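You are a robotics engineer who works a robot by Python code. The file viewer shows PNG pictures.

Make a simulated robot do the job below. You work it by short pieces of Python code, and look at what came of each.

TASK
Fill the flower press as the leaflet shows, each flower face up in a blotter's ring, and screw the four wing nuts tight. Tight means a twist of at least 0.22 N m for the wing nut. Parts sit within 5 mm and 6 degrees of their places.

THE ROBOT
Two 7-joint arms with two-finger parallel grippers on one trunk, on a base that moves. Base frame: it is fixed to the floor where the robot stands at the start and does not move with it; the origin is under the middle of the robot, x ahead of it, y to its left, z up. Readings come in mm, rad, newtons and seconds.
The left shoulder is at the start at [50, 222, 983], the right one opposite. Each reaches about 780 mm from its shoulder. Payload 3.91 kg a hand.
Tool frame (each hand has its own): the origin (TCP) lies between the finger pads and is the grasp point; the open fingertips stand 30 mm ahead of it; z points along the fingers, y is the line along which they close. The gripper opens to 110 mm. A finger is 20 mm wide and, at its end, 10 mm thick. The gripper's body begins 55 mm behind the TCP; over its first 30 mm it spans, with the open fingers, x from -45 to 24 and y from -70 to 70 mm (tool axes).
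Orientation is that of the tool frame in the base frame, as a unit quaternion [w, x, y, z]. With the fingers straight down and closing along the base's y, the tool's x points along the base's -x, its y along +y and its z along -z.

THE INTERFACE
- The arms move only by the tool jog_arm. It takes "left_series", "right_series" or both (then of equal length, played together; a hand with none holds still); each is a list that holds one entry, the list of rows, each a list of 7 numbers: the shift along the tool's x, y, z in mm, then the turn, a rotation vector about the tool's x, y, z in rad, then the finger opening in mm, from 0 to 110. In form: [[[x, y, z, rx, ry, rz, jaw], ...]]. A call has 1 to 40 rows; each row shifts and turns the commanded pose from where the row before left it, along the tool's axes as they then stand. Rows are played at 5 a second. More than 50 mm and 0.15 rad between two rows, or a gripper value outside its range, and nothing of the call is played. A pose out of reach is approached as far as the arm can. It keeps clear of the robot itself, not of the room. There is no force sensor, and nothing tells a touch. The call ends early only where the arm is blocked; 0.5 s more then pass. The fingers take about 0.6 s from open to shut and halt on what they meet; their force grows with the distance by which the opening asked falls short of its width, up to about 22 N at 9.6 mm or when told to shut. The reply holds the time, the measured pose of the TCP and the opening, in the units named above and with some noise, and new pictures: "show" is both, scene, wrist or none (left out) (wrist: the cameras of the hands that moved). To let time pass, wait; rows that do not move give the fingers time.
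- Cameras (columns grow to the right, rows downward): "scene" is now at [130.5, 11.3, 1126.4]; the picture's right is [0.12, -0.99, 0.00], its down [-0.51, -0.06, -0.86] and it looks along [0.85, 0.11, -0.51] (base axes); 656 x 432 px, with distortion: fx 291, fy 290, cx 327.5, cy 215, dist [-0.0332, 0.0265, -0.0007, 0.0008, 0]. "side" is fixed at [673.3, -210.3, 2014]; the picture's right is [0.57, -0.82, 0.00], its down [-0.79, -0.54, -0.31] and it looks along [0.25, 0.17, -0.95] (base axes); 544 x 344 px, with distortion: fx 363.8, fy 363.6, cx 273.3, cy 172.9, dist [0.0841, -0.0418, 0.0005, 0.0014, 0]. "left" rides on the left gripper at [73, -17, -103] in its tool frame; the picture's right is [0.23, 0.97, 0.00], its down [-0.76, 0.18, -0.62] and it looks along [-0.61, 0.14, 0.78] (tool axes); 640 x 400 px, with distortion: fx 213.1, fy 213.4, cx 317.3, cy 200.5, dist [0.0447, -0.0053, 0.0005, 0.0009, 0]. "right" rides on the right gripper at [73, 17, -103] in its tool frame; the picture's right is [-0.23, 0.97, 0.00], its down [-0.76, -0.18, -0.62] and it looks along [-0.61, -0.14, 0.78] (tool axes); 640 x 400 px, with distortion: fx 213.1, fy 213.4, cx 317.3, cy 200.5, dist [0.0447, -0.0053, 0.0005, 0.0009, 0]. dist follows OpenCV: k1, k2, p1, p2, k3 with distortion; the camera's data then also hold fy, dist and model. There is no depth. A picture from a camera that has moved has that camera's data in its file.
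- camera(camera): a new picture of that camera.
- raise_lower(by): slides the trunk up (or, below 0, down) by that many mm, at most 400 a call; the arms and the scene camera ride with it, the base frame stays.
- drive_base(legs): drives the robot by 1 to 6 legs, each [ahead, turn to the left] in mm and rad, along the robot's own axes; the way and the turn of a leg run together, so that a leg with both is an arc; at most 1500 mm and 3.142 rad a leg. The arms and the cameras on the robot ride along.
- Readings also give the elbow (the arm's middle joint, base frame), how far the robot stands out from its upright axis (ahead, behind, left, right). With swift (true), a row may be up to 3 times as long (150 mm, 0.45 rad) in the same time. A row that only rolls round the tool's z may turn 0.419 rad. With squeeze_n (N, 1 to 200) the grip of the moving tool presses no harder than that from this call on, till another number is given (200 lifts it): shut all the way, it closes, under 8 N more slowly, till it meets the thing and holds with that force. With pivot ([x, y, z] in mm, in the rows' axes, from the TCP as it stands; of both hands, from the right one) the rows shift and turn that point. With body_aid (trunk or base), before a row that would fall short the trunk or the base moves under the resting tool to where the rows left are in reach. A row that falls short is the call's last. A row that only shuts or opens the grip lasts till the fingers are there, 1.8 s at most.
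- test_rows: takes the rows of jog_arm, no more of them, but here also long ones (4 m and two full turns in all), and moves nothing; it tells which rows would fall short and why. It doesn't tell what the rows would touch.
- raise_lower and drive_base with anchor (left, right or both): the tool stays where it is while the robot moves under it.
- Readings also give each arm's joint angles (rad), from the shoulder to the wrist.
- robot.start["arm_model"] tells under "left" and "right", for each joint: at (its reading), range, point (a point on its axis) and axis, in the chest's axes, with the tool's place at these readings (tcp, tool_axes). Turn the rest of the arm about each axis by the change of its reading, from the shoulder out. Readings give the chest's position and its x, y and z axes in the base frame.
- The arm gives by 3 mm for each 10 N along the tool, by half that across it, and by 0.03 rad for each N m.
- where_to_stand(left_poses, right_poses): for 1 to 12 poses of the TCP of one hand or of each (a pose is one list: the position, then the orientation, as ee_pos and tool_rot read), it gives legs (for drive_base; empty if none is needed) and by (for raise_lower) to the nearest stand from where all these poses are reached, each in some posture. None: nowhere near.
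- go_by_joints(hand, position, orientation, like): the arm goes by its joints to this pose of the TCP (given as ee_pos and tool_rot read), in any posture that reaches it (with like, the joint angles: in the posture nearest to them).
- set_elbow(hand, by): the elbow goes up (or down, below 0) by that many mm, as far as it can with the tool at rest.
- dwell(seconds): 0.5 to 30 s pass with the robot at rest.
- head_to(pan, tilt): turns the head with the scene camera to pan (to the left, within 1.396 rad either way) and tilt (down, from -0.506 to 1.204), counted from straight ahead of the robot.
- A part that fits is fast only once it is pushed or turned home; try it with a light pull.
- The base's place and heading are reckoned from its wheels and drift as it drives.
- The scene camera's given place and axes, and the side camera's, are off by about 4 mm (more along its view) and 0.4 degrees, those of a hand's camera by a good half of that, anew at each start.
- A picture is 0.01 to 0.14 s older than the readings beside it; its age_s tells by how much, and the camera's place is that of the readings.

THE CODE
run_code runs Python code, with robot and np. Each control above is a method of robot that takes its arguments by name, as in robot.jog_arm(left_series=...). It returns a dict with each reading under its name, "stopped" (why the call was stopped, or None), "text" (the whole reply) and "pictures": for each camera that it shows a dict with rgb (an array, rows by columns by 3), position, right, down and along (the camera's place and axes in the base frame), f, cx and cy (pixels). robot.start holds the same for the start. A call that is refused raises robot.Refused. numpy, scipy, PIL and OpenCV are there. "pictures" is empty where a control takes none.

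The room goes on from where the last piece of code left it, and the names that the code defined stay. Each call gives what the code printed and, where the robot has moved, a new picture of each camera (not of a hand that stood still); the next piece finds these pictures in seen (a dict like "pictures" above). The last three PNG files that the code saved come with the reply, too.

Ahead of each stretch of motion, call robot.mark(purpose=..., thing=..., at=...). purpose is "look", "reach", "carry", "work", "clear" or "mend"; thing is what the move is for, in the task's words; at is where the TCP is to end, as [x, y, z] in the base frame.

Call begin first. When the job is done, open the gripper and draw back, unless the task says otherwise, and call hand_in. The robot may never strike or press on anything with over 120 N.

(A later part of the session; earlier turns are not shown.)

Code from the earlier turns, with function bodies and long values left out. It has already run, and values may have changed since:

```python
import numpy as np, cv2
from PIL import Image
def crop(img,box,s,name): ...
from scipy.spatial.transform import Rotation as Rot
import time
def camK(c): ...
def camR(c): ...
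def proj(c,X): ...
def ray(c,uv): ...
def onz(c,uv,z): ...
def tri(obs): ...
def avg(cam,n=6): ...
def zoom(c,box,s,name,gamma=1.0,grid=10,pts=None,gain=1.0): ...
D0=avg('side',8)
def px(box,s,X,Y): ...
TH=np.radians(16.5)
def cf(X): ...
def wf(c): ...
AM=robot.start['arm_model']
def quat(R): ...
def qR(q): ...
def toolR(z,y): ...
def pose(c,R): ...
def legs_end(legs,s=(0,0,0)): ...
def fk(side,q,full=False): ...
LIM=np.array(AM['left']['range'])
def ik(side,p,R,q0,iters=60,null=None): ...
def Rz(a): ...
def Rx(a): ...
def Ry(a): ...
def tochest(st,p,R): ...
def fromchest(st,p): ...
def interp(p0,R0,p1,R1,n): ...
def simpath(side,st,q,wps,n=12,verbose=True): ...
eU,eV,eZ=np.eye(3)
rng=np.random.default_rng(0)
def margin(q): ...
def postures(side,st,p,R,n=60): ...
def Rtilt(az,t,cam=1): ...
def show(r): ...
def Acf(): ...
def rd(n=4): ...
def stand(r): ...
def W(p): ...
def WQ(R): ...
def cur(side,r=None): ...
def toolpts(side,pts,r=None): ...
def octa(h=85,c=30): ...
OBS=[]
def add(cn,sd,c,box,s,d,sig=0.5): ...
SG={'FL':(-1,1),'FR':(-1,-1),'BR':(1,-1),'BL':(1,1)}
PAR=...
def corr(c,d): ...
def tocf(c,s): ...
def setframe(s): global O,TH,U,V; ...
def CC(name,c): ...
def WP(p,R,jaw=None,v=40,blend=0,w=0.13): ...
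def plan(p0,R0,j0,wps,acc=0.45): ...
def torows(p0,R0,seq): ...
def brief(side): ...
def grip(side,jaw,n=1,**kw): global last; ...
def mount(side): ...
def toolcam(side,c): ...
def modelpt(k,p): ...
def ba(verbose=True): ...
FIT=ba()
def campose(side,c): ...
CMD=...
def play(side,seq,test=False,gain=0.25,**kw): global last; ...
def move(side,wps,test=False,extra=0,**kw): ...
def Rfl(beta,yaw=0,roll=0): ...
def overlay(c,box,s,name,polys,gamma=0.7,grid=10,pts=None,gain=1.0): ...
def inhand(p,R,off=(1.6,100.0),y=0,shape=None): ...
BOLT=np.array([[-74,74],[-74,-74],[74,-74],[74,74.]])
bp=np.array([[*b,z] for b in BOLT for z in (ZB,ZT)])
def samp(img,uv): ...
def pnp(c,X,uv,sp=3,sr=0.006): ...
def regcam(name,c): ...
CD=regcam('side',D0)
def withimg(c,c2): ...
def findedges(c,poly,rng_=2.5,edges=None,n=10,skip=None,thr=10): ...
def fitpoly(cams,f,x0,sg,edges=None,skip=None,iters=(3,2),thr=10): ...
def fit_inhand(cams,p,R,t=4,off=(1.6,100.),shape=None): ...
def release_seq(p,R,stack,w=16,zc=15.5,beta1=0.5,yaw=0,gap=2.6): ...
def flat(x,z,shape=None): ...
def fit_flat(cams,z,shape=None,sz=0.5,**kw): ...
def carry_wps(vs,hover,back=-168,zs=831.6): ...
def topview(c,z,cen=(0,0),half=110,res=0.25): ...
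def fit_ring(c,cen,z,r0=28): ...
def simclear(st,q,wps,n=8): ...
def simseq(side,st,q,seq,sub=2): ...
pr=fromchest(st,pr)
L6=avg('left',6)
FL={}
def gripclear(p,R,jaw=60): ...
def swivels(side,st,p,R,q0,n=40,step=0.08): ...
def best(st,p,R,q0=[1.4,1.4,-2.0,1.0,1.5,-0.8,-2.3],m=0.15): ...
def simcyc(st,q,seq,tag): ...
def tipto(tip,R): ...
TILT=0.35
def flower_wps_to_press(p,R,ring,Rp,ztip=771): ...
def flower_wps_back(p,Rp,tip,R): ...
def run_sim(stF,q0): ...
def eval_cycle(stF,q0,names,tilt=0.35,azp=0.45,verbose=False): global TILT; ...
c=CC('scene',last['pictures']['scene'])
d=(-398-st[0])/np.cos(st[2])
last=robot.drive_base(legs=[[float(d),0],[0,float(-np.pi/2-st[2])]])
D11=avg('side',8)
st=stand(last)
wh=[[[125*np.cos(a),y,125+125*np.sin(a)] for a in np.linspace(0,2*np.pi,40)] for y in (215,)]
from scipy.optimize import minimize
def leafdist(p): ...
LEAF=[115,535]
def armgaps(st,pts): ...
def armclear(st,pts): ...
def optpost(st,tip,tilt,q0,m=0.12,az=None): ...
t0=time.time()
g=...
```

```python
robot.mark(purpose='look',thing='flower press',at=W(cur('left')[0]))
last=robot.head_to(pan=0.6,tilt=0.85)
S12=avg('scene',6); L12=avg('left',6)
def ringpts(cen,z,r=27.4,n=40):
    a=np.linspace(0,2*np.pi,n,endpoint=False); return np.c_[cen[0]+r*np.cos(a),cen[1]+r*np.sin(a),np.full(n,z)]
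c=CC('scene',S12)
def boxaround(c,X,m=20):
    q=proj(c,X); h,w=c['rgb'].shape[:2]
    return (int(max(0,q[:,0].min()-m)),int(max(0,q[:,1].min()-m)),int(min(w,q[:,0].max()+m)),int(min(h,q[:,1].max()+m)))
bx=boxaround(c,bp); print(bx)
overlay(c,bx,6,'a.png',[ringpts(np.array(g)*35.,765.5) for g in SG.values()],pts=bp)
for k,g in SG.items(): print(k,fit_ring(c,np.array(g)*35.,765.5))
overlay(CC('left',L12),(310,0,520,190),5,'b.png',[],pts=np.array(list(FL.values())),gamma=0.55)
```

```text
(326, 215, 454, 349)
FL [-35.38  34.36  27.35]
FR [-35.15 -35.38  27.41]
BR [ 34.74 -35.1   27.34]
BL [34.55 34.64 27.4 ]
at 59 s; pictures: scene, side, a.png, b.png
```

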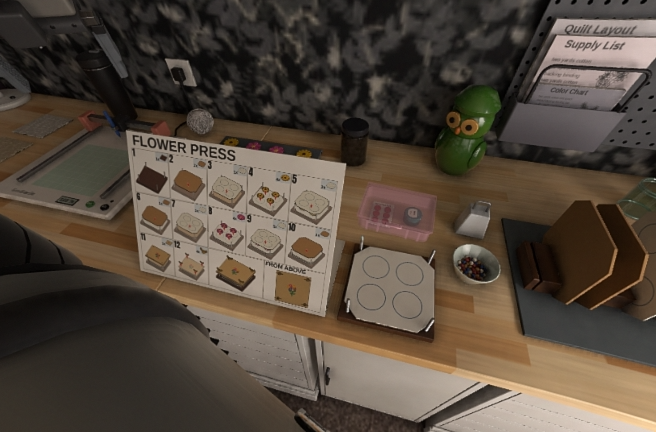

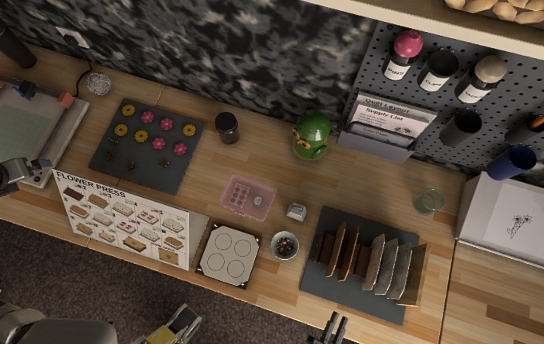

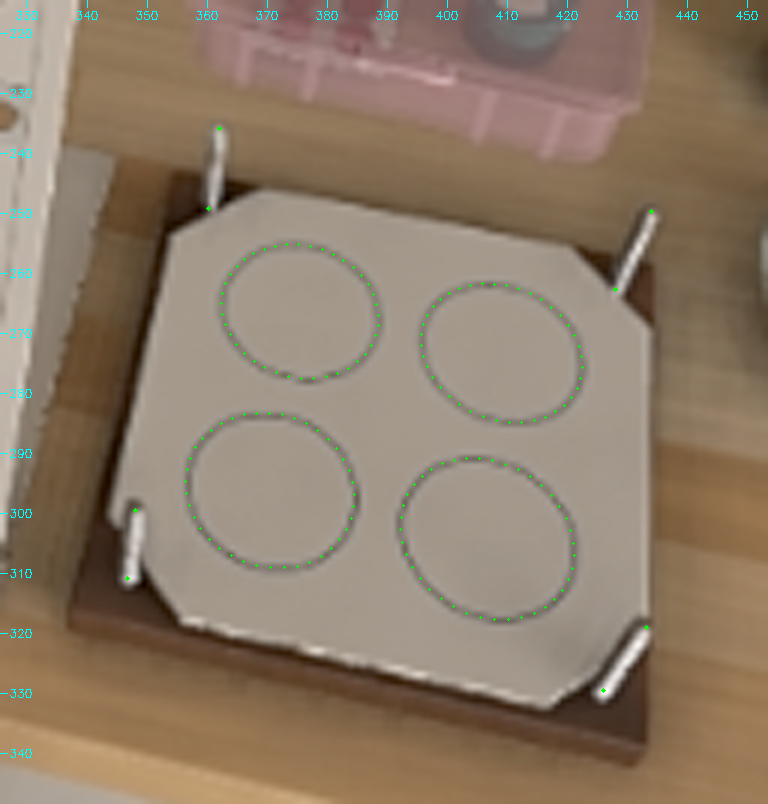

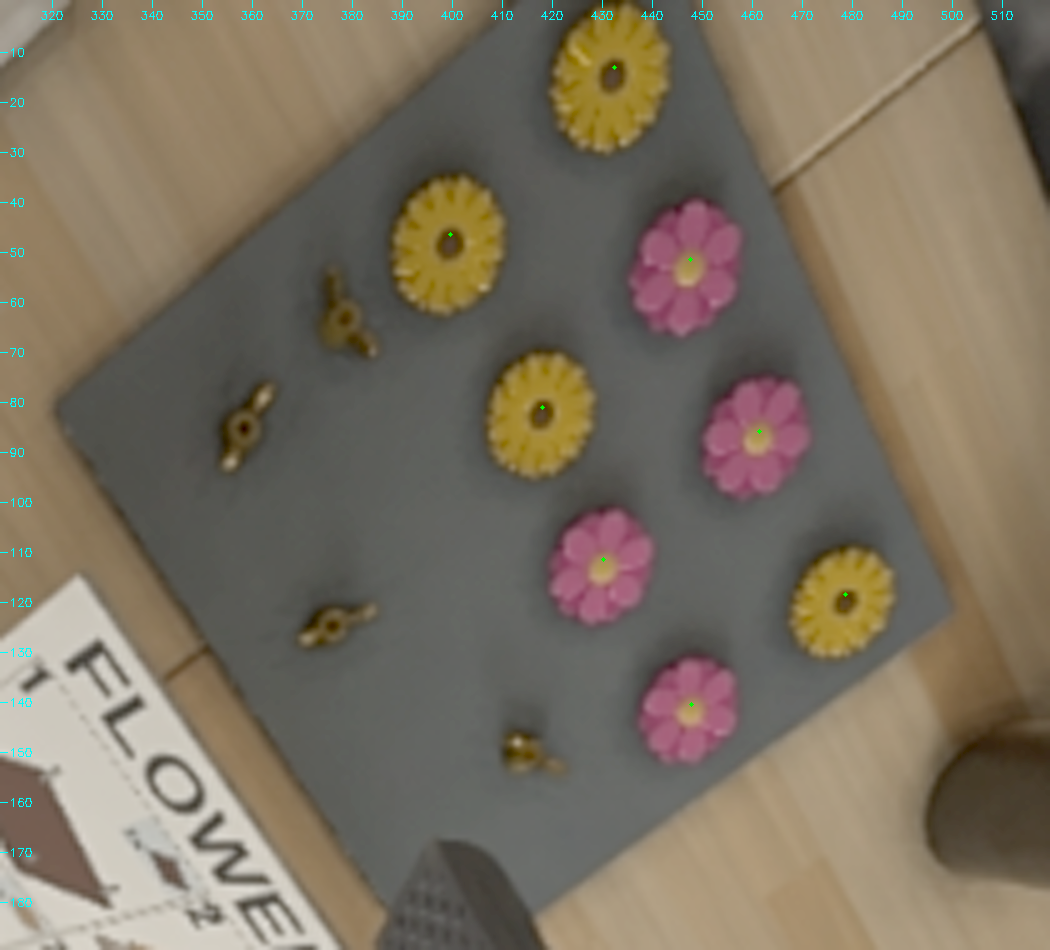

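```python
def simcyc(st,q,seq,tag):
    o=simseq('left',st,q,seq,1); cl=[armclear(st,k[2]) for k in o]; gc=min(gripclear(p,R) for p,R,j in seq)
    dq=np.abs(np.diff([q]+[k[0] for k in o],axis=0)).max()
    print(f'{tag:5s} rows {len(seq)} err {max(k[1] for k in o):.1f} armgap {min(cl):.0f}/{cl[-1]:.0f} hand {gc:.0f} margin {min(margin(k[0]) for k in o):.2f} dq {dq:.2f}',o[-1][0],fromchest(st,o[-1][2][3]).round())
    return o[-1][0]
def flower_wps_to_press(p,R,ring,Rp,ztip=774):
    pp=tipto([ring[0],ring[1],ztip],Rp)
    return [WP(p+[-8,0,60],R,v=25,blend=25),WP([290,min(p[1],330)-50,1000],Rtilt(-0.2,TILT),blend=70),WP([170,30,1000],Rtilt(0.0,TILT),blend=60),WP([pp[0]+5,pp[1]-35,890],Rp,blend=40),WP(pp+[0,0,25],Rp,blend=10),WP(pp,Rp,v=10)]
def flower_wps_back(p,Rp,tip,R):
    pf=tipto(tip,R)
    return [WP(p+[0,-5,50],Rp,v=25,blend=20),WP([p[0]+10,p[1]-35,890],Rp,blend=40),WP([170,30,1000],Rtilt(0.0,TILT),blend=60),WP([290,min(pf[1],330)-50,1000],Rtilt(-0.2,TILT),blend=70),WP(pf+[-8,0,70],R,blend=25),WP(pf,R,v=15)]
t0=time.time()
for h in (-60,-70,-80):
  for vs in (400,440):
   for cz in (1180,):
    hh=np.radians(h); stF=(-435,vs-(50*np.sin(hh)+222*np.cos(hh)),hh,cz)
    sw=swivels('left',stF,[290,400,1000],Rtilt(-0.1,0.5),[1.7,1.6,-2.0,1.7,1.3,-1.3,-2.0],14,0.15); row=[]
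    for t3 in (-2.3,-2.0,-1.6):
        q,pts=min(sw,key=lambda k:abs(k[0][2]-t3))
        w,_=eval_cycle(stF,q,['y4','y2','y3','y1'],tilt=0.5,azp=0.3); row.append((round(q[2],2),round(w[0]),round(w[1],2),round(w[2],1)))
    print(h,vs,cz,[tuple(float(a) for a in k) for k in row])
print(time.time()-t0)
```

```text
-60 400 1180 [(-2.27, -38.0, 0.0, 359.3), (-2.01, -31.0, 0.0, 20.3), (-1.57, 28.0, 0.02, 0.0)]
-60 440 1180 [(-2.3, -23.0, 0.01, 73.4), (-1.97, 3.0, 0.0, 0.0), (-1.58, 27.0, 0.05, 0.0)]
-70 400 1180 [(-2.01, -42.0, 0.02, 250.9), (-2.01, -42.0, 0.02, 250.9), (-1.58, -32.0, 0.04, 0.0)]
-70 440 1180 [(-2.14, -40.0, 0.01, 333.4), (-2.01, -25.0, 0.01, 0.0), (-1.57, -26.0, 0.02, 0.0)]
-80 400 1180 [(-1.78, -50.0, 0.01, 8.4), (-1.78, -50.0, 0.01, 8.4), (-1.59, -6.0, 0.05, 0.0)]
-80 440 1180 [(-1.9, -26.0, 0.01, 0.0), (-1.9, -26.0, 0.01, 0.0), (-1.58, -2.0, 0.02, 0.0)]
26.905522108078003
at 59 s; pictures: none, as the robot has not moved
```

```python
_m=AM['left']; _ax=np.array(_m['axis'],float); _ax/=np.linalg.norm(_ax,axis=1,keepdims=True); _pt=np.array(_m['point'],float); _at=np.array(_m['at'])
_K=np.array([[[0,-a[2],a[1]],[a[2],0,-a[0]],[-a[1],a[0],0]] for a in _ax]); _K2=_K@_K
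def bfk(q):
    N=len(q); R=np.broadcast_to(np.eye(3),(N,3,3)); t=np.zeros((N,3)); pts=np.empty((N,7,3));axs=np.empty((N,7,3))
    for i in range(7):
        pts[:,i]=R@_pt[i]+t; axs[:,i]=R@_ax[i]; a=(q[:,i]-_at[i])[:,None,None]
        R=R@(np.eye(3)+np.sin(a)*_K[i]+(1-np.cos(a))*_K2[i]); t=pts[:,i]-R@_pt[i]
    return R@np.array(_m['tcp'])+t,R@np.array(_m['tool_axes']).T,pts,axs
def bik(q,p,R,it=2):
    for k in range(it):
        tcp,Rt,pts,ax=bfk(q); E=R@Rt.transpose(0,2,1)
        e=np.c_[(p-tcp)/200,0.5*np.stack([E[:,2,1]-E[:,1,2],E[:,0,2]-E[:,2,0],E[:,1,0]-E[:,0,1]],1)]
        J=np.concatenate([np.cross(ax,tcp[:,None]-pts)/200,ax],2).transpose(0,2,1)
        dq=(J.transpose(0,2,1)@np.linalg.solve(J@J.transpose(0,2,1)+1e-3*np.eye(6),e[...,None]))[...,0]
        q=q+dq*np.minimum(1,0.4/np.maximum(np.abs(dq).max(1),1e-9))[:,None]
    tcp,Rt,pts,ax=bfk(q); return q,np.linalg.norm(p-tcp,axis=1),pts
def bRt(az,t):
    d=np.stack([np.cos(az),np.sin(az),0*az],-1); z=-eZ*np.cos(t)[...,None]+d*np.sin(t)[...,None]; x=d*np.cos(t)[...,None]+eZ*np.sin(t)[...,None]
    return np.stack([x,np.cross(z,x),z],-1)
GP=np.array([[x,y,z] for x in (-45,24) for y in (-70,0,70) for z in (-55,-85,-120)]+[[x,y,z] for x in (55,98) for y in (-40,5) for z in (-90,-125)]+[[x,y,-160] for x,y in ((42,0),(-42,0),(0,42),(0,-42))]+[[0,y,30] for y in (-40,40)],float)
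def bez(a,b,c,d,s): return (1-s)**3*a+3*s*(1-s)**2*b+3*s*s*(1-s)*c+s**3*d
ZM=743.0
# x: h, vs, cz, tilt, azf(off), azp, M(3), azM, tM, dirM(az,el), k1,k2,h1,h2, side(u,v), q3
X0=np.array([-1.0,420,1180,0.5,0,0.3, 215,110,960, -0.1,0.5, 1.1,0.0, 110,110,110,90, 10,-30,-2.0])
XS=np.array([0.12,25,25,0.05,0.2,0.2, 30,40,30, 0.25,0.1, 0.3,0.2, 30,30,30,30, 20,20,0.25])
XL=np.array([-1.45,340,1100,0.3,-0.8,-0.2, 100,-20,860, -1,0.1, 0.2,-0.6, 40,40,50,40, -60,-90,-2.5]);XH=np.array([-0.7,480,1230,0.55,0.8,0.8, 330,260,1080, 1,0.8, 2.0,0.6, 220,220,220,200, 80,30,-1.0])
def curve(x,kind,tg,s,sh):
    # tips position, az, tilt at s (0 at M, 1 at the top of the straight end)
    M=x[:,6:9]; d=np.stack([np.cos(x[:,11])*np.cos(x[:,12]),np.sin(x[:,11])*np.cos(x[:,12]),np.sin(x[:,12])],1)
    if kind=='f':
        E=tg+np.array([0,0,25.]); p=bez(M,M+d*x[:,13:14],E+eZ*x[:,15:16],E,s); az=np.arctan2(tg[:,1]-sh[:,1],tg[:,0]-sh[:,0])+x[:,4]
    else:
        E=tg+np.array([0,0,50.]); p=bez(M,M-d*x[:,14:15],E+np.c_[x[:,17:19],x[:,16]],E,s); az=x[:,5]
    w=np.clip(s/0.85,0,1); w=w*(1.5-0.5*w*w)
    return p,x[:,9]+(az-x[:,9])*w,x[:,10]+(x[:,3]-x[:,10])*w
def evalX(X,ua=-435,NS=9,detail=False):
    N=len(X); tf=[[FL[n][0],FL[n][1],ZM+2] for n in ('y1','y2','y3','p4','p1')]; tr=[[a,b,770] for a,b in ((35,35),(35,-35),(-35,35),(-35,-35))]
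    h=X[:,0]; axis=np.c_[np.full(N,ua),X[:,1]-(50*np.sin(h)+222*np.cos(h)),X[:,2]]; A=Rot.from_rotvec(h[:,None]*eZ).as_matrix(); sh=axis+A@np.array([50,222,0.])
    def loc(A,axis,tip,az,t):
        R=bRt(az,t); p=tip-30*R[...,2]; return np.einsum('nji,nj->ni',A,p-axis),A.transpose(0,2,1)@R,p,R
    p1,R1,_,_=loc(A,axis,X[:,6:9],X[:,9],X[:,10]); q=np.tile([1.6,0.8,-2.0,1.5,1.4,-1.2,-1.6],(N,1))
    for k in range(7):
        q[:,2]=X[:,19]; q,e,pts=bik(q,p1,R1,2)
    q,e,pts=bik(q,p1,R1,2); qM=q; out=[]; Ls=[]
    for kind,T in (('f',tf),('r',tr)):
        n=len(T); x=np.repeat(X,n,0); tg=np.tile(np.array(T,float),(N,1)); q=np.repeat(qM,n,0); A_=np.repeat(A,n,0);ax_=np.repeat(axis,n,0);sh_=np.repeat(sh,n,0)
        rec=[]; L=0; prev=x[:,6:9]
        for s in list(np.linspace(0,1,NS+1))+[2]:
            tip,az,t=curve(x,kind,tg,min(s,1),sh_)
            if s==2: tip=tg
            L=L+np.linalg.norm(tip-prev,axis=1); prev=tip
            p1,R1,p,R=loc(A_,ax_,tip,az,t); q,e,pts=bik(q,p1,R1,2)
            P_=np.einsum('nij,nkj->nki',A_,pts)+ax_[:,None]; ss=np.linspace(0,1,11)[None,:,None]
            seg=np.concatenate([P_[:,1:2]+(P_[:,3:4]-P_[:,1:2])*ss[:,5:],P_[:,3:4]+(P_[:,5:6]-P_[:,3:4])*ss],1)
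            g=(leafdist(seg.reshape(-1,3)).reshape(len(q),-1)-np.r_[[62]*6,[62,58,50,42,38,38,38,38,40,45,45]]).min(1)
            hg=leafdist((p[:,None]+np.einsum('nij,kj->nki',R,GP)).reshape(-1,3)).reshape(len(q),-1).min(1)
            mg=np.minimum(q-LIM[:,0],LIM[:,1]-q); mg[:,3]-=0.25
            rec.append(np.stack([g,hg+(25 if (kind=='r' and s>0.85) else 0),mg.min(1),e],1))
        rec=np.array(rec); out.append(np.c_[rec[...,:3].min(0),rec[...,3].max(0)].reshape(N,n,4)); Ls.append(L.reshape(N,n).mean(1))
        if detail: print(kind,np.c_[out[-1][0],q[:n]].round(2))
    o=np.concatenate(out,1)
    sc=np.minimum.reduce([o[...,0].min(1),o[...,1].min(1),o[...,2].min(1)*400])-3*np.clip(o[...,3].max(1)-2,0,30)-0.03*(Ls[0]+Ls[1]-700)
    return (sc,qM) if detail else sc
def cem(mu,sg,gens,N=120,T=45):
    t0=time.time(); C=np.diag(sg**2); bestx=mu;bests=-1e9
    for g in range(gens):
        X=np.clip(rng.multivariate_normal(mu,C,N),XL,XH); X[0]=bestx; sc=np.nan_to_num(evalX(X),nan=-1e3); i=np.argsort(-sc)[:N//6]
        bestx,bests=X[i[0]],sc[i[0]]; D=X[i]-mu; C=0.75*C+0.25*(D.T@D)/len(i); mu=X[i].mean(0)
        if time.time()-t0>T: break
    print('gens',g+1,'best',bests); return bestx
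XB=cem(X0,XS,80); print(XB); print(evalX(XB[None],detail=True))
```

```text
gens 80 best 51.339646466817165
[  -1.29  414.28 1196.11    0.53    0.24    0.58  179.13   50.37  861.13    0.99    0.2     1.04   -0.59  220.     40.81   50.35   40.     50.55  -49.76
   -1.78]
f [[53.35 62.78  0.13  0.54  0.61  1.36 -2.25  0.62  2.73 -0.3  -2.45]
 [52.66 61.6   0.46  0.07  0.98  1.22 -1.99  0.74  1.57 -0.46 -1.94]
 [60.57 60.92  0.13  0.15  1.12  1.66 -2.43  1.25  1.   -0.35 -0.99]
 [52.67 59.1   0.45  0.08  1.15  1.42 -2.11  1.3   0.89 -0.59 -1.27]
 [68.04 62.31  0.35  0.19  0.88  1.4  -2.21  0.8   1.91 -0.31 -1.91]]
r [[65.28 55.36  0.49  0.04  1.3   0.54 -1.98  1.09  1.28 -1.42 -0.56]
 [80.01 64.61  0.14  0.67  1.22  0.19 -1.93  0.42  1.36 -1.39 -0.9 ]
 [78.35 54.86  0.42  0.03  1.3   0.45 -1.98  1.2   1.28 -1.49 -0.39]
 [79.78 63.93  0.37  0.19  1.25  0.18 -1.94  0.65  1.35 -1.47 -0.67]]
(array([51.34]), array([[ 1.42,  0.83, -1.78,  0.81,  1.56, -1.4 , -0.85]]))
at 59 s; pictures: none, as the robot has not moved
```

```python
st=stand(last); hd=last['robot x, y, heading'][2]-TH; print(st)
robot.mark(purpose='reach',thing='yellow flowers',at=W([298,465,773]))
last=robot.raise_lower(by=float(1195-st[3]))
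b=(st[0]+437)/np.cos(st[2]); v1=st[1]-b*np.sin(st[2])
last=robot.drive_base(legs=[[float(-b),0],[0,float(-np.pi/2-st[2])],[float(-(398-v1)),0],[0,float(np.radians(17))]])
print(last['stopped'],np.round(stand(last),3),last['time_s']); brief('left')
```

```text
(np.float64(-423.92775491863677), np.float64(46.161566477151325), -0.34327560536242174, np.float64(1181.3))
None [-421.83  399.78   -1.29 1193.9 ] 67.2
left t 67.2 stop None p [ 201.4  321.2 1158.4] z [ 0.4  -0.1  -0.91] y [-0.24 -0.97  0.  ] open 109.7 q [ 1.71  1.94 -1.17  1.97  1.35 -1.86 -2.18] elb [  53.  581. 1188.]
at 67 s; pictures: scene, right, left, side
```

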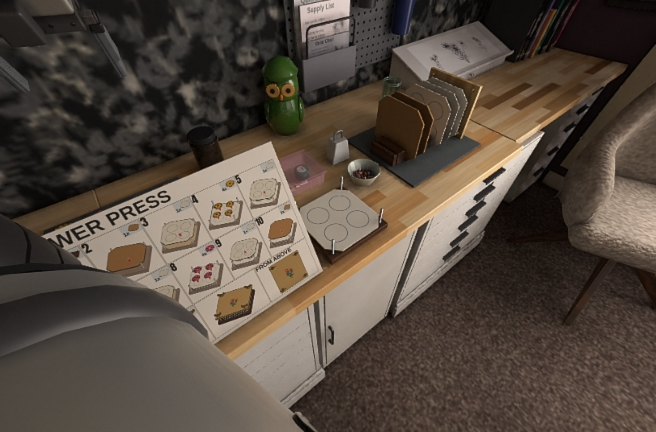

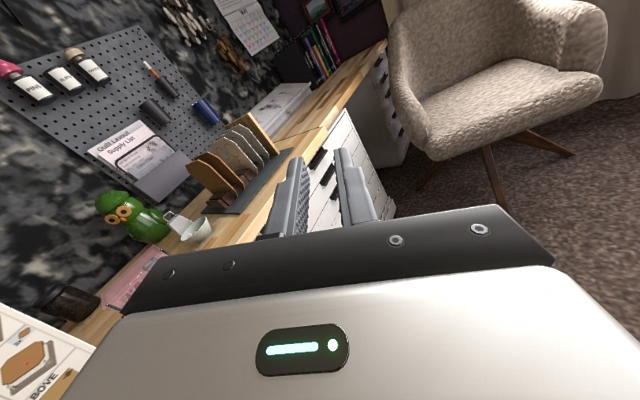

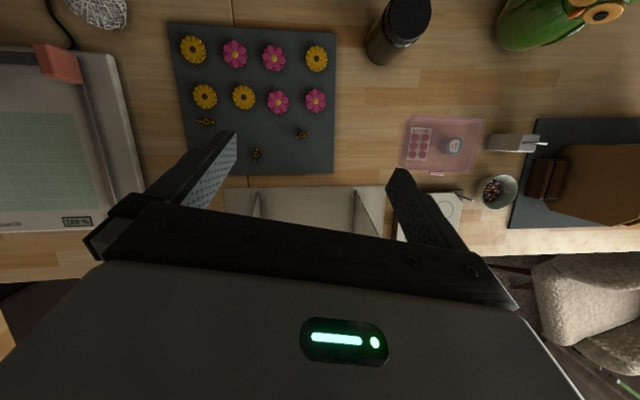

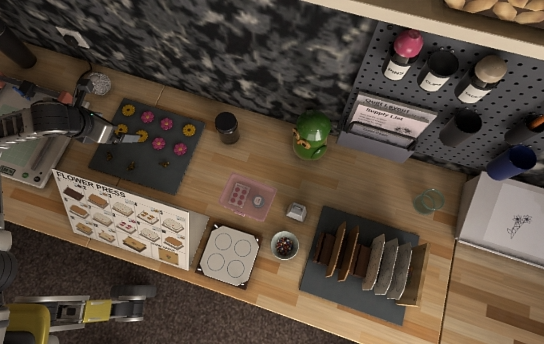

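```python
S13=avg('scene',8); L13=avg('left',8)
c=CC('scene',S13); bx=boxaround(c,bp,15); print(bx)
overlay(c,bx,9,'a.png',[ringpts(np.array(g)*35.,765.5) for g in SG.values()],pts=bp)
overlay(CC('left',L13),(160,15,345,185),6,'b.png',[],pts=np.array(list(FL.values())),gamma=0.55)
tp=[[x,y*55,z] for x in (-10,10) for y in (-1,1) for z in (30,15,0)]
overlay(corr(toolcam('left',L13),FIT['left']),(200,115,490,240),4.4,'c.png',[],pts=np.array(tp,float),gamma=0.5)
```

```text
(275, 163, 393, 271)
at 67 s; pictures: a.png, b.png, c.png
```

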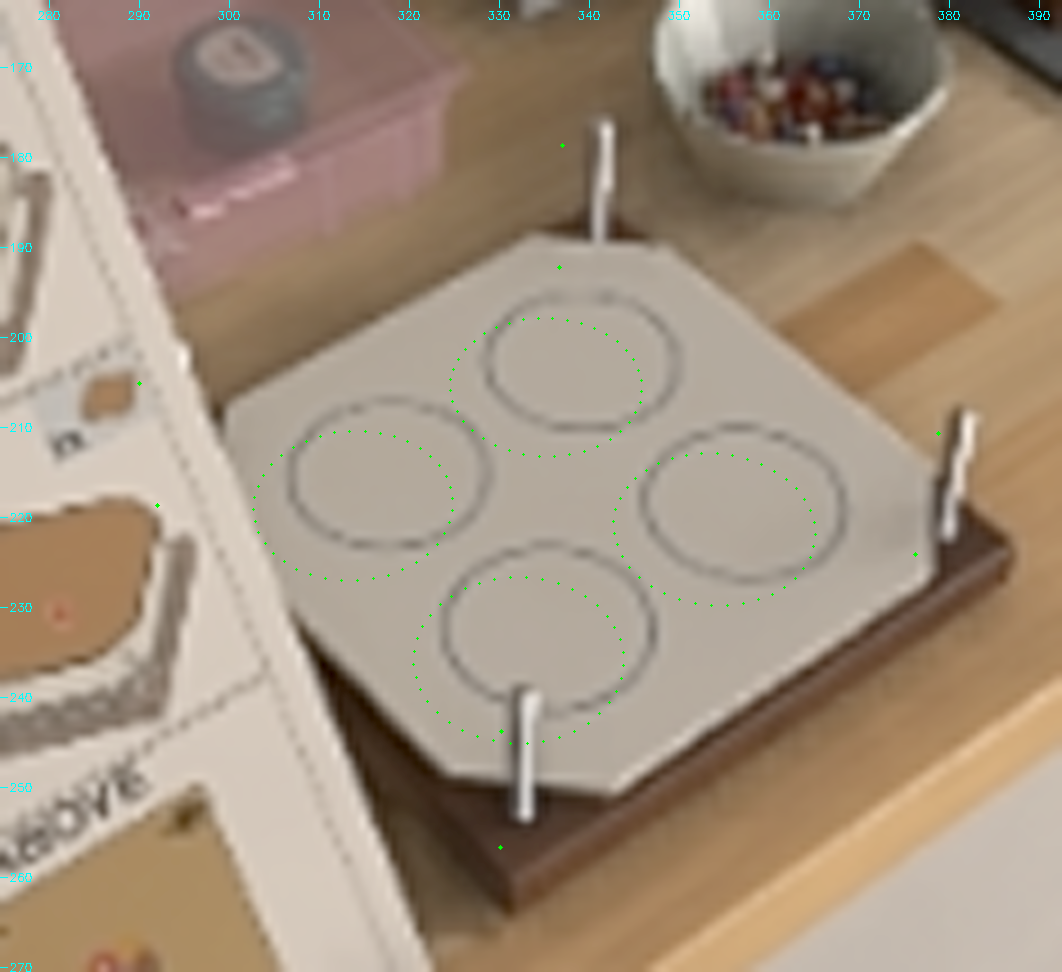

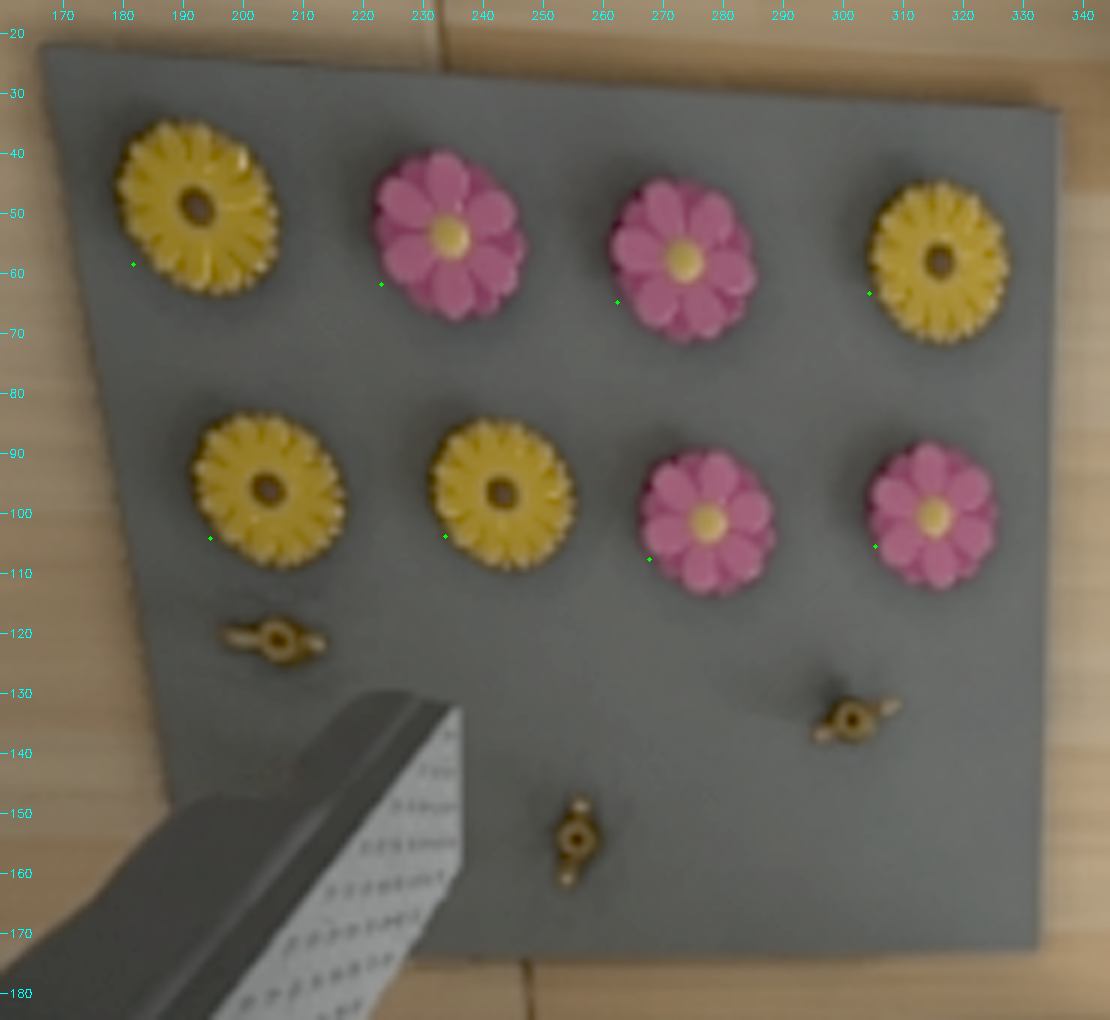

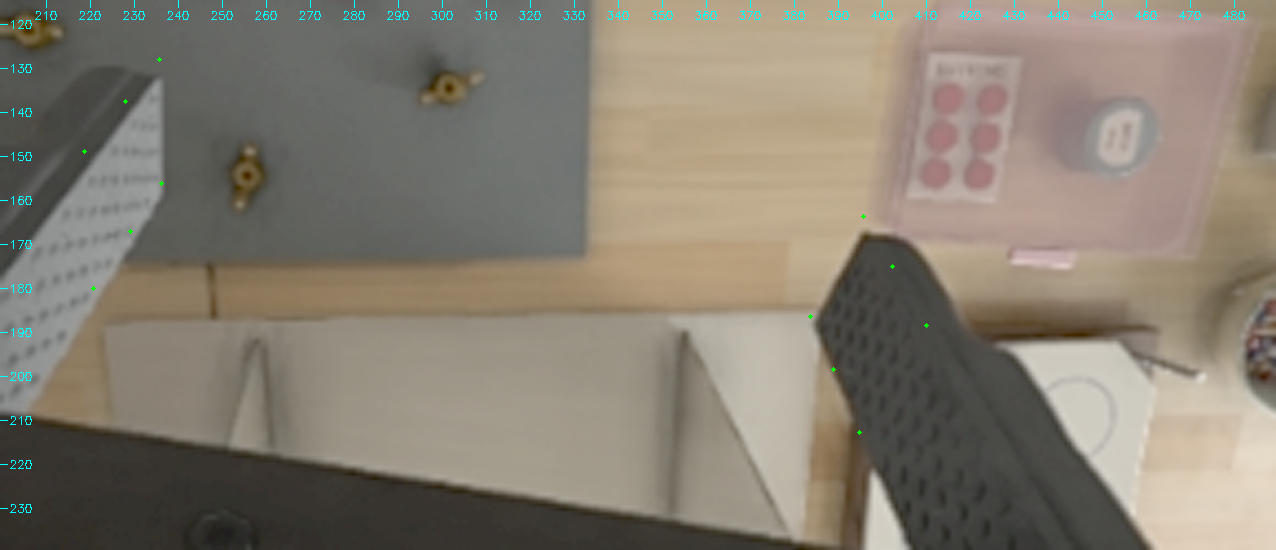

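```python
for n in FL: PAR['F'+n]=(np.array([FL[n][0],FL[n][1],753.5]),[20,20,3])
NUT={'n1':[256,547],'n2':[198,540],'n3':[187,446],'n4':[232,336]}
for n in NUT: PAR['N'+n]=(np.array([*NUT[n],756.]),[20,20,4])
_mp2=modelpt
def modelpt(k,p):
    if isinstance(k,str) and k[0]=='r' and k[1:] in SG: g=SG[k[1:]]; return np.array([g[0]*35-0.1,g[1]*35-0.1,p['press'][2]+6])
    return _mp2(k,p)
def addrings(name,sd,c,guess=None,ks=SG,z=765.5):
    cc=CC(name,c) if guess is None else guess
    for k in ks:
        x=fit_ring(cc,np.array(SG[k])*35.,z); x=fit_ring(cc,x[:2],z); OBS.append((name,sd,c,'r'+k,proj(cc,[x[0],x[1],z])[0],0.25))
PAR['st1b']=(FIT['st1'].copy(),[5,5,.01]); PAR['st2']=(FIT['st1'].copy(),[50,50,.1])
addrings('scene','1b',S12)
d={'Fy1':(390,181),'Fp1':(562,243),'Fp2':(734,305),'Fy2':(936,359),'Fy3':(323,358),'Fy4':(506,413),'Fp3':(662,481),'Fp4':(857,532)}
add('side',0,D0,(85,90),9,d,0.35)
add('left',1,L6,(410,0),6.5,dict(Fy3=(539,36),Fy4=(649,313),Fp3=(715,553),Fp4=(820,782),Fp1=(901,75),Fp2=(974,352),Fy2=(1071,610),Nn1=(368,153),Nn2=(194,334)))
add('left','1b',L12,(310,0),5,dict(Fy1=(612,75),Fy3=(450,243),Fy4=(541,415),Fp3=(602,568),Fp4=(691,712),Fp1=(690,268),Fp2=(758,439),Fy2=(845,602),Nn1=(345,318),Nn2=(244,428),Nn3=(333,626)))
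add('left',2,L13,(160,15),6,dict(Fy1=(197,207),Fp1=(450,237),Fp2=(684,260),Fy2=(940,262),Fy3=(268,490),Fy4=(503,494),Fp3=(708,523),Fp4=(935,517),Nn1=(278,640),Nn3=(577,839),Nn4=(852,720)))
add('left',2,L13,(200,115),4.4,dict(tBR=(1200,376)),0.8)
add('scene',2,S13,(275,163),9,dict(tBR=(605,124),tFR=(968,413),tFL=(529,692),tBL=(181,352),bFL=(524,816),bFR=(947,535),cFL=(514,880),cFR=(1014,547)))
g=pnp(CC('scene',S13),[modelpt(o[3],FIT) for o in OBS if o[2] is S13],np.array([o[4] for o in OBS if o[2] is S13]),20,0.03)
addrings('scene',2,S13,g,['FR','BR','BL'])
add('left','tool',toolcam('left',L13),(200,115),4.4,{('f',1,-1,110):(161,78),('f',-1,-1,110):(163,195),('f',1,1,110):(865,234),('f',-1,1,110):(815,324)},0.6)
t0=time.time(); FIT=ba(); print(time.time()-t0)
setframe(FIT['st2']); st=stand(last); print(st, fromchest(st,[50,222,0])); brief('left')
```

```text
scene [1.939, 0.7216, 2.08, 0.0062, -0.0016, 0.0041] +- [1.894, 1.928, 1.516, 0.003, 0.003, 0.002]
side [-0.8248, -2.0656, 2.1738, 0.0004, -0.001, 0.0042] +- [3.318, 3.5, 2.484, 0.003, 0.003, 0.004]
left [-0.2889, 1.3367, -1.2745, -0.0078, 0.0015, -0.0026] +- [0.392, 0.574, 0.808, 0.002, 0.002, 0.002]
right [-2.2353, 1.3006, 1.006, 0.0029, -0.0004, -0.0037] +- [0.36, 0.559, 0.879, 0.002, 0.002, 0.002]
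st0 [685.8178, -17.9671, 0.2807] +- [2.124, 1.497, 0.004]
st1 [686.004, -21.3015, 0.2807] +- [0.764, 0.663, 0.002]
press [74.0199, 88.3526, 759.0534, 808.0704] +- [0.187, 0.27, 0.966, 0.907]
sheet [116.1705, 831.5887, 84.3805, 28.3302] +- [1.044, 0.921, 0.383, 0.418]
sv [-284.8812, -324.1386, -363.8476, -404.2024, -444.2746, -484.4441, -524.5387] +- [0.847, 0.881, 0.9, 1.142, 1.099, 1.213, 1.332]
sl [-0.0084, -0.0024, -0.0009, 0.0023, -0.0017, -0.0045, 0.0054] +- [0.007, 0.008, 0.007, 0.01, 0.008, 0.008, 0.009]
syaw [0.0005] +- [0.005]
fing [9.5075, 29.3569, 0.6253] +- [0.186, 0.545, 0.249]
Fy3 [306.7313, 545.532, 753.9928] +- [1.551, 1.268, 1.533]
Fy4 [307.7536, 464.5352, 754.1677] +- [1.437, 1.226, 1.451]
Fp3 [299.9993, 391.7402, 754.8632] +- [1.351, 1.204, 1.427]
Fp4 [303.7083, 307.0032, 754.7051] +- [1.299, 1.204, 1.43]
Fp1 [386.6113, 474.205, 754.8035] +- [1.573, 1.33, 1.45]
Fp2 [382.8382, 394.9579, 754.7548] +- [1.49, 1.3, 1.425]
Fy2 [385.9486, 305.5152, 754.5609] +- [1.445, 1.293, 1.451]
Fy1 [391.173, 555.1229, 753.3043] +- [1.748, 1.553, 2.044]
Nn1 [256.3419, 549.8494, 754.2342] +- [1.639, 1.227, 1.815]
Nn2 [196.9367, 541.7003, 754.5121] +- [2.193, 1.238, 2.992]
Nn3 [185.3291, 448.4517, 754.576] +- [1.444, 1.277, 2.684]
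Nn4 [230.8733, 339.5274, 755.9954] +- [1.558, 1.529, 4.0]
st1b [686.0991, -23.1869, 0.2809] +- [1.382, 1.159, 0.003]
st2 [691.7488, -34.1752, 0.2522] +- [1.388, 1.223, 0.003]
scene 0 rms 0.56 []; side 0 rms 0.49 [('cBR', [-0.1, 2.5])]; scene 1 rms 0.44 []; right 1 rms 0.73 []; left 1 rms 0.96 [('cFL', [-2.6, 0.8])]; right 1 rms 0.98 [('bFR', [2.3, 1.7]), ('cFR', [-2.4, -0.4])]; right tool rms 0.87 []; right tool rms 1.22 [(('f', 1, 1, 23.8), [0.4, 2.2])]; right 1 rms 2.28 [('s10', [-0.1, 3.2])]; scene 1b rms 0.23 []; left 1 rms 0.24 []; left 1b rms 0.21 []; left 2 rms 0.29 []; scene 2 rms 0.53 []; left tool rms 0.34 []; 
20.086132526397705
(np.float64(-435.12386021291195), np.float64(401.54026475166484), -1.2631694473169712, np.float64(1193.9)) [-208.41  421.11 1193.9 ]
left t 67.2 stop None p [ 190.   340.5 1158.4] z [ 0.4  -0.09 -0.91] y [-0.21 -0.98  0.  ] open 109.7 q [ 1.71  1.94 -1.17  1.97  1.35 -1.86 -2.18] elb [  34.  596. 1188.]
at 67 s; pictures: none, as the robot has not moved
```

```python
for n in FL: FL[n]=FIT['F'+n].copy()
def BC(name,sd,c): return tocf(corr(c,FIT[name]),FIT['st%s'%sd])
cD=BC('side',0,D0);c6=BC('left',1,L6);c12=BC('left','1b',L12);c13=BC('left',2,L13)
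print(tri([(cD,px((85,90),9,1082,295)),(c6,px((410,0),6.5,1218,628)),(c12,px((310,0),5,953,612)),(c13,px((160,15),6,1059,110))]))
print(tri([(cD,px((85,90),9,350,72)),(c13,px((160,15),6,40,45))]),tri([(cD,px((85,90),9,810,946)),(c13,px((160,15),6,1039,947))]))
tv=topview(c13,752,(345,430),170,0.33); Image.fromarray((255*(tv/255.)**0.6).astype(np.uint8)).save('a.png')
_ev=evalX
def evalX(X,detail=False):
    r=_ev(X,ua=st[0],detail=detail)
    sc=r[0] if detail else r; N=len(X); pen=np.zeros(N); sh=np.tile(fromchest(st,[50,222,0]),(N,1))
    for kind,tg in (('f',[304,307,745]),('f',[307,546,745]),('r',[35,35,770]),('r',[-35,35,770]),('r',[-35,-35,770])):
        tg=np.tile(np.array(tg,float),(N,1))
        for s in np.linspace(0,1,11):
            tip,az,t=curve(X,kind,tg,s,sh); dh=np.linalg.norm((tip-tg)[:,:2],axis=1)
            need=np.minimum(770+dh*0.7,815) if kind=='f' else np.minimum(820+dh*0.5,840)
            pen=np.maximum(pen,need-tip[:,2])
    sc=np.minimum(sc,50)-pen-12*(np.abs(X[:,9]-X[:,5])+np.abs(X[:,9]-X[:,4])+np.abs(X[:,10]-X[:,3]))-20*(X[:,3]-0.45)
    return (sc,r[1]) if detail else sc
fix=[st[2],fromchest(st,[50,222,0])[1],st[3]]
XL[:3]=fix;XH[:3]=fix; X1=XB.copy();X1[:3]=fix;X1[9]=0.6;X1[10]=0.4;X1[12]=-0.2;X1[8]=880;X1[15:17]=80;X1[14]=70
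XS2=XS*0.7;XS2[:3]=1e-6
XB=cem(X1,XS2,70); print(XB); print(evalX(XB[None],detail=True))
```

```text
(array([436.4 , 262.29, 743.46]), [array([0.1, 0.2]), array([0.2, 0.4]), array([ 0.4, -0.6]), array([-0.3,  0.2])])
(array([441.46, 605.56, 731.55]), [array([ 0. , -0.1]), array([0.1, 0.2])]) (array([138.73, 261.54, 740.96]), [array([ 0.2, -0.1]), array([-0.2,  0.3])])
gens 70 best 44.182513090241684
[  -1.26  421.11 1193.9     0.53    0.23    0.32  234.4    75.32  860.22    0.31    0.53    1.15   -0.02  134.8    69.39   59.88   52.5    69.27  -57.52
   -1.8 ]
f [[50.37 53.91  0.19  0.65  0.71  1.36 -2.3   0.64  2.65 -0.29 -2.42]
 [48.89 53.91  0.45  0.06  0.99  1.21 -1.94  0.74  1.54 -0.48 -1.97]
 [50.37 53.91  0.12  0.07  1.2   1.67 -2.44  1.27  0.99 -0.39 -1.06]
 [50.08 53.91  0.51  0.06  1.13  1.41 -2.05  1.3   0.9  -0.6  -1.32]
 [50.37 53.91  0.35  0.15  0.93  1.39 -2.21  0.81  1.84 -0.32 -1.91]]
r [[50.36 48.9   0.47  0.03  1.24  0.6  -1.84  1.23  1.05 -1.43 -0.72]
 [50.37 52.32  0.39  0.13  1.22  0.32 -1.81  0.74  1.12 -1.37 -0.95]
 [49.51 49.24  0.38  0.02  1.23  0.5  -1.84  1.33  1.05 -1.53 -0.56]
 [50.32 50.65  0.44  0.08  1.22  0.26 -1.81  0.87  1.1  -1.47 -0.78]]
(array([44.18]), array([[ 1.39,  0.91, -1.8 ,  1.04,  1.12, -1.31, -1.26]]))
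at 67 s; pictures: a.png
```

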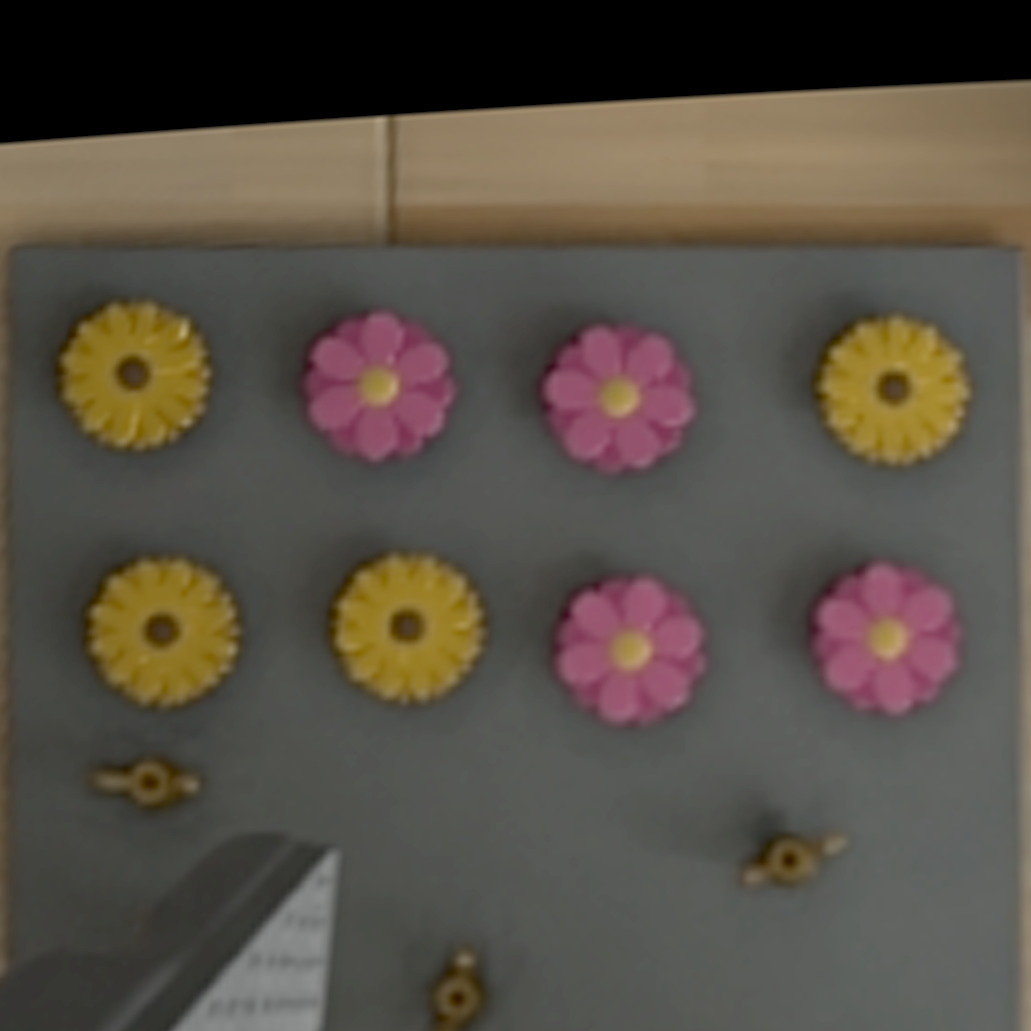

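```python
def boxdist(P_,lo,hi): return np.linalg.norm(np.maximum(0,np.maximum(np.array(lo)-P_,P_-np.array(hi))),axis=1)
def handdist(Pw,p,R,jaw,side='left'):
    L=(np.atleast_2d(Pw)-p)@R; A=np.c_[L[:,0],np.abs(L[:,1]),L[:,2]]; g=1 if side=='right' else -1
    return np.minimum.reduce([boxdist(A,[-10,jaw/2,3],[10,jaw/2+11,30]),boxdist(A,[-11,jaw/2,-55],[11,jaw/2+17,5]),boxdist(L,[-45,-70,-135],[26,70,-55]),np.linalg.norm(L-[78,18*g,-108],axis=1)-30])
BP=np.array([[*b,z] for b in BOLT for z in np.arange(765,808.1,3)])
def lowtip(xy,z,R,ahead=4.0):
    # tip centre such that the lowest finger corner is at height z and `ahead` mm behind xy
    d=R[:,2]*[1,1,0]; d=d/max(np.linalg.norm(d),1e-9)
    return np.array([xy[0],xy[1],z])-ahead*d+9.5*R[:,0]
for k,g in SG.items():
    print(k,[(az,round(handdist(BP,tipto(lowtip(np.array(g)*35,767,Rtilt(az,0.53)),Rtilt(az,0.53)),Rtilt(az,0.53),60).min()-3)) for az in (0,0.15,0.3,0.45,0.6,0.75,0.9)])
```

```text
FL [(0, 5), (0.15, 0), (0.3, -1), (0.45, 2), (0.6, 4), (0.75, 5), (0.9, 6)]
FR [(0, 5), (0.15, 10), (0.3, 14), (0.45, 20), (0.6, 22), (0.75, 22), (0.9, 22)]
BR [(0, 23), (0.15, 17), (0.3, 12), (0.45, 9), (0.6, 9), (0.75, 5), (0.9, 5)]
BL [(0, 23), (0.15, 26), (0.3, 18), (0.45, 17), (0.6, 27), (0.75, 39), (0.9, 33)]
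at 67 s; pictures: none, as the robot has not moved
```

```python
AZR={'BL':0.55,'BR':0.15,'FL':1.15,'FR':0.45}; TILT=0.53
def gripclear(p,R,jaw=60): return leafdist(p+GP@R.T).min()
def half(kind,tip,az,n=10):
    x=XB.copy()[None]; x[0,3]=TILT; sh=fromchest(st,[50,222,0])[None]; tip=np.array(tip,float)
    if kind=='r': x[0,5]=az
    else: x[0,4]=az-np.arctan2(tip[1]-sh[0,1],tip[0]-sh[0,0])
    out=[]
    for s in np.linspace(0,1,n+1):
        p,a,t=curve(x,kind,tip[None],s,sh); R=Rtilt(a[0],t[0]); out.append((tipto(p[0],R),R))
    return out
def azflower(n): sh=fromchest(st,[50,222,0]); return np.arctan2(FL[n][1]-sh[1],FL[n][0]-sh[0])+XB[4]
def Ftip(n,z=None): return lowtip(FL[n][:2],ZM+1.8 if z is None else z,Rtilt(azflower(n),TILT))
def Rtip(k,zs): return lowtip(np.array(SG[k])*35.,zs+2.3,Rtilt(AZR[k],TILT))
def via(L,jaw=None,v=38): return [WP(p,R,jaw,v=v,blend=1e-3) for p,R in L]
def to_ring(n,k,zs,tipr=None):
    a=half('f',Ftip(n),azflower(n))[::-1]; b=half('r',Rtip(k,zs) if tipr is None else tipr,AZR[k])[1:]
    return via(a[:1],v=15)+via(a[1:]+b[:-2])+via(b[-2:],v=25)
def to_flower(k,zs,n,jaw=62):
    a=half('r',Rtip(k,zs),AZR[k])[::-1]; b=half('f',Ftip(n),azflower(n))[1:]
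    return via(a[:1],v=20)+via(a[1:6])+via(a[6:]+b[:-2],jaw)+via(b[-2:],v=25)
def simcyc(st,q,seq,tag):
    o=simseq('left',st,q,seq,1); cl=[armclear(st,k[2]) for k in o]; gc=min(gripclear(p,R) for p,R,j in seq); bc=min(handdist(BP,p,R,j).min()-3 for p,R,j in seq)
    dq=np.abs(np.diff([q]+[k[0] for k in o],axis=0)).max()
    print(f'{tag:4s} rows {len(seq)} err {max(k[1] for k in o):.1f} armgap {min(cl):.0f}/{cl[-1]:.0f} hand {gc:.0f} bolt {bc:.0f} margin {min(margin(k[0]) for k in o):.2f} dq {dq:.2f}',o[-1][0],fromchest(st,o[-1][2][3]).round())
    return o[-1][0]
pM,RM=half('f',Ftip('y4'),azflower('y4'))[0]
qM=ik('left',*tochest(st,pM,RM),[1.39,0.91,-1.8,1.04,1.12,-1.31,-1.26])[0]
h=half('f',Ftip('y2'),azflower('y2')); q=simcyc(st,qM,plan(pM,RM,60,via(h[1:])),'y2'); qh=q; p,R=h[-1]
def simall(q,p,R,order,zs):
    for i,(n,k) in enumerate(order):
        Rf=Rtilt(azflower(n),TILT); pf=tipto(Ftip(n),Rf); Rr=Rtilt(AZR[k],TILT); pr_=tipto(Rtip(k,zs),Rr)
        q=simcyc(st,q,plan(p,R,60,(to_flower(order[i-1][1],zs,n) if i else [])+[WP(pf,Rf)]),n)
        q=simcyc(st,q,plan(pf,Rf,58,to_ring(n,k,zs)+[WP(pr_,Rr)]),k); p,R=pr_,Rr
ORDER=[('y2','BR'),('y4','BL'),('y3','FR'),('y1','FL')]
simall(q,p,R,ORDER,765.2)
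q0=np.array(last['left_joint angles']); print('joint path')
for s in np.linspace(0,1,9):
    tcp,Rt,pts,ax=fk('left',q0+(qh-q0)*s,True); print(round(s,2),fromchest(st,tcp).round(),fromchest(st,pts[3]).round(),round(armclear(st,pts)))
CMD['left']=cur('left')
simcyc(st,q0,plan(*CMD['left'],110,[WP(h[-1][0]+[-20,0,80],h[-1][1],62,blend=40),WP(*h[-1])]),'rows')
```

```text
y2   rows 11 err 0.0 armgap 50/70 hand 58 bolt 127 margin 0.63 dq 0.13 [ 1.08  1.29 -1.93  0.83  1.46 -0.55 -1.96] [  85.  424. 1140.]
y2   rows 3 err 0.0 armgap 50/50 hand 216 bolt 256 margin 0.63 dq 0.06 [ 0.99  1.21 -1.93  0.72  1.57 -0.49 -2.01] [  80.  409. 1120.]
BR   rows 21 err 0.0 armgap 49/73 hand 52 bolt 17 margin 0.60 dq 0.15 [ 1.25  0.41 -1.86  0.91  1.08 -1.32 -0.99] [ -32.  199. 1101.]
y4   rows 24 err 0.0 armgap 49/60 hand 52 bolt 17 margin 0.27 dq 0.11 [ 1.2   1.62 -2.3   1.33  0.93 -0.49 -1.15] [  74.  517. 1182.]
BL   rows 23 err 0.0 armgap 49/56 hand 30 bolt 23 margin 0.30 dq 0.14 [ 1.25  0.54 -1.85  1.09  1.17 -1.47 -0.62] [  -3.  224. 1105.]
y3   rows 25 err 0.0 armgap 50/60 hand 30 bolt 32 margin 0.08 dq 0.14 [ 1.29  1.7  -2.49  1.26  1.02 -0.41 -1.13] [  66.  538. 1186.]
FR   rows 28 err 0.0 armgap 50/108 hand 53 bolt 20 margin 0.14 dq 0.12 [ 1.24  0.22 -1.84  0.76  1.19 -1.48 -0.74] [ -81.  171. 1092.]
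y1   rows 28 err 0.0 armgap 50/55 hand 52 bolt 26 margin 0.13 dq 0.46 [ 0.71  1.36 -2.31  0.61  2.71 -0.31 -2.47] [  78.  470. 1127.]
FL   rows 29 err 0.0 armgap 51/80 hand 55 bolt 10 margin 0.08 dq 0.57 [ 1.24  0.35 -1.83  0.83  1.48 -1.61 -0.19] [ -46.  191. 1096.]
joint path
0.0 [ 191.  340. 1158.] [  35.  594. 1189.] 137
0.12 [ 218.  303. 1119.] [  48.  573. 1196.] 137
0.25 [ 243.  275. 1073.] [  60.  551. 1199.] 137
0.38 [ 266.  258. 1021.] [  70.  528. 1198.] 135
0.5 [289. 251. 967.] [  78.  505. 1193.] 131
0.62 [310. 256. 915.] [  84.  483. 1185.] 121
0.75 [332. 269. 868.] [  87.  461. 1173.] 106
0.88 [354. 287. 829.] [  87.  442. 1157.] 89
1.0 [375. 305. 800.] [  85.  424. 1140.] 70
rows rows 13 err 0.0 armgap 74/74 hand 144 bolt 263 margin 0.19 dq 0.16 [ 1.17  1.27 -2.09  0.83  1.52 -0.52 -1.95] [  86.  419. 1144.]
at 67 s; pictures: none, as the robot has not moved
```

```python
n='y2'; Rf=Rtilt(azflower(n),TILT); pf=tipto(Ftip(n),Rf)
CMD['left']=(0.5*(cur('left')[0]+campose('left',L13)[0]),Rot.from_matrix([cur('left')[1],campose('left',L13)[1]]).mean().as_matrix())
wps=[WP(pf+[-20,0,105],Rf,62,blend=40),WP(pf+[0,0,25],Rf,v=25)]
move('left',wps,test=True)
robot.mark(purpose='reach',thing='yellow flower',at=W(pf))
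move('left',wps)
L14=avg('left',6); c=CC('left',L14)
p,R=CMD['left']; tp=p+np.array([[x,y*31,30] for x in (-9.5,9.5) for y in (-1,1)])@R.T
overlay(c,(120,0,520,240),3.2,'a.png',[ringpts(FL[k],751,25) for k in FL],pts=np.r_[tp,np.array(list(FL.values()))],gamma=0.6,grid=20)
```

```text
14 every row is in reach
left t 70.5 stop None p [373.8 305.7 799.9] z [ 0.51  0.02 -0.86] y [ 0.04 -1.    0.01] open 61.8 q [ 1.15  1.27 -2.06  0.83  1.52 -0.52 -1.96] elb [  86.  418. 1144.]
   rows 14 err [-1.1  0.6 -0.6] [-4.5 -1.1  2.4] mrad chest z 1193.9
at 70 s; pictures: scene, left, side, a.png
```

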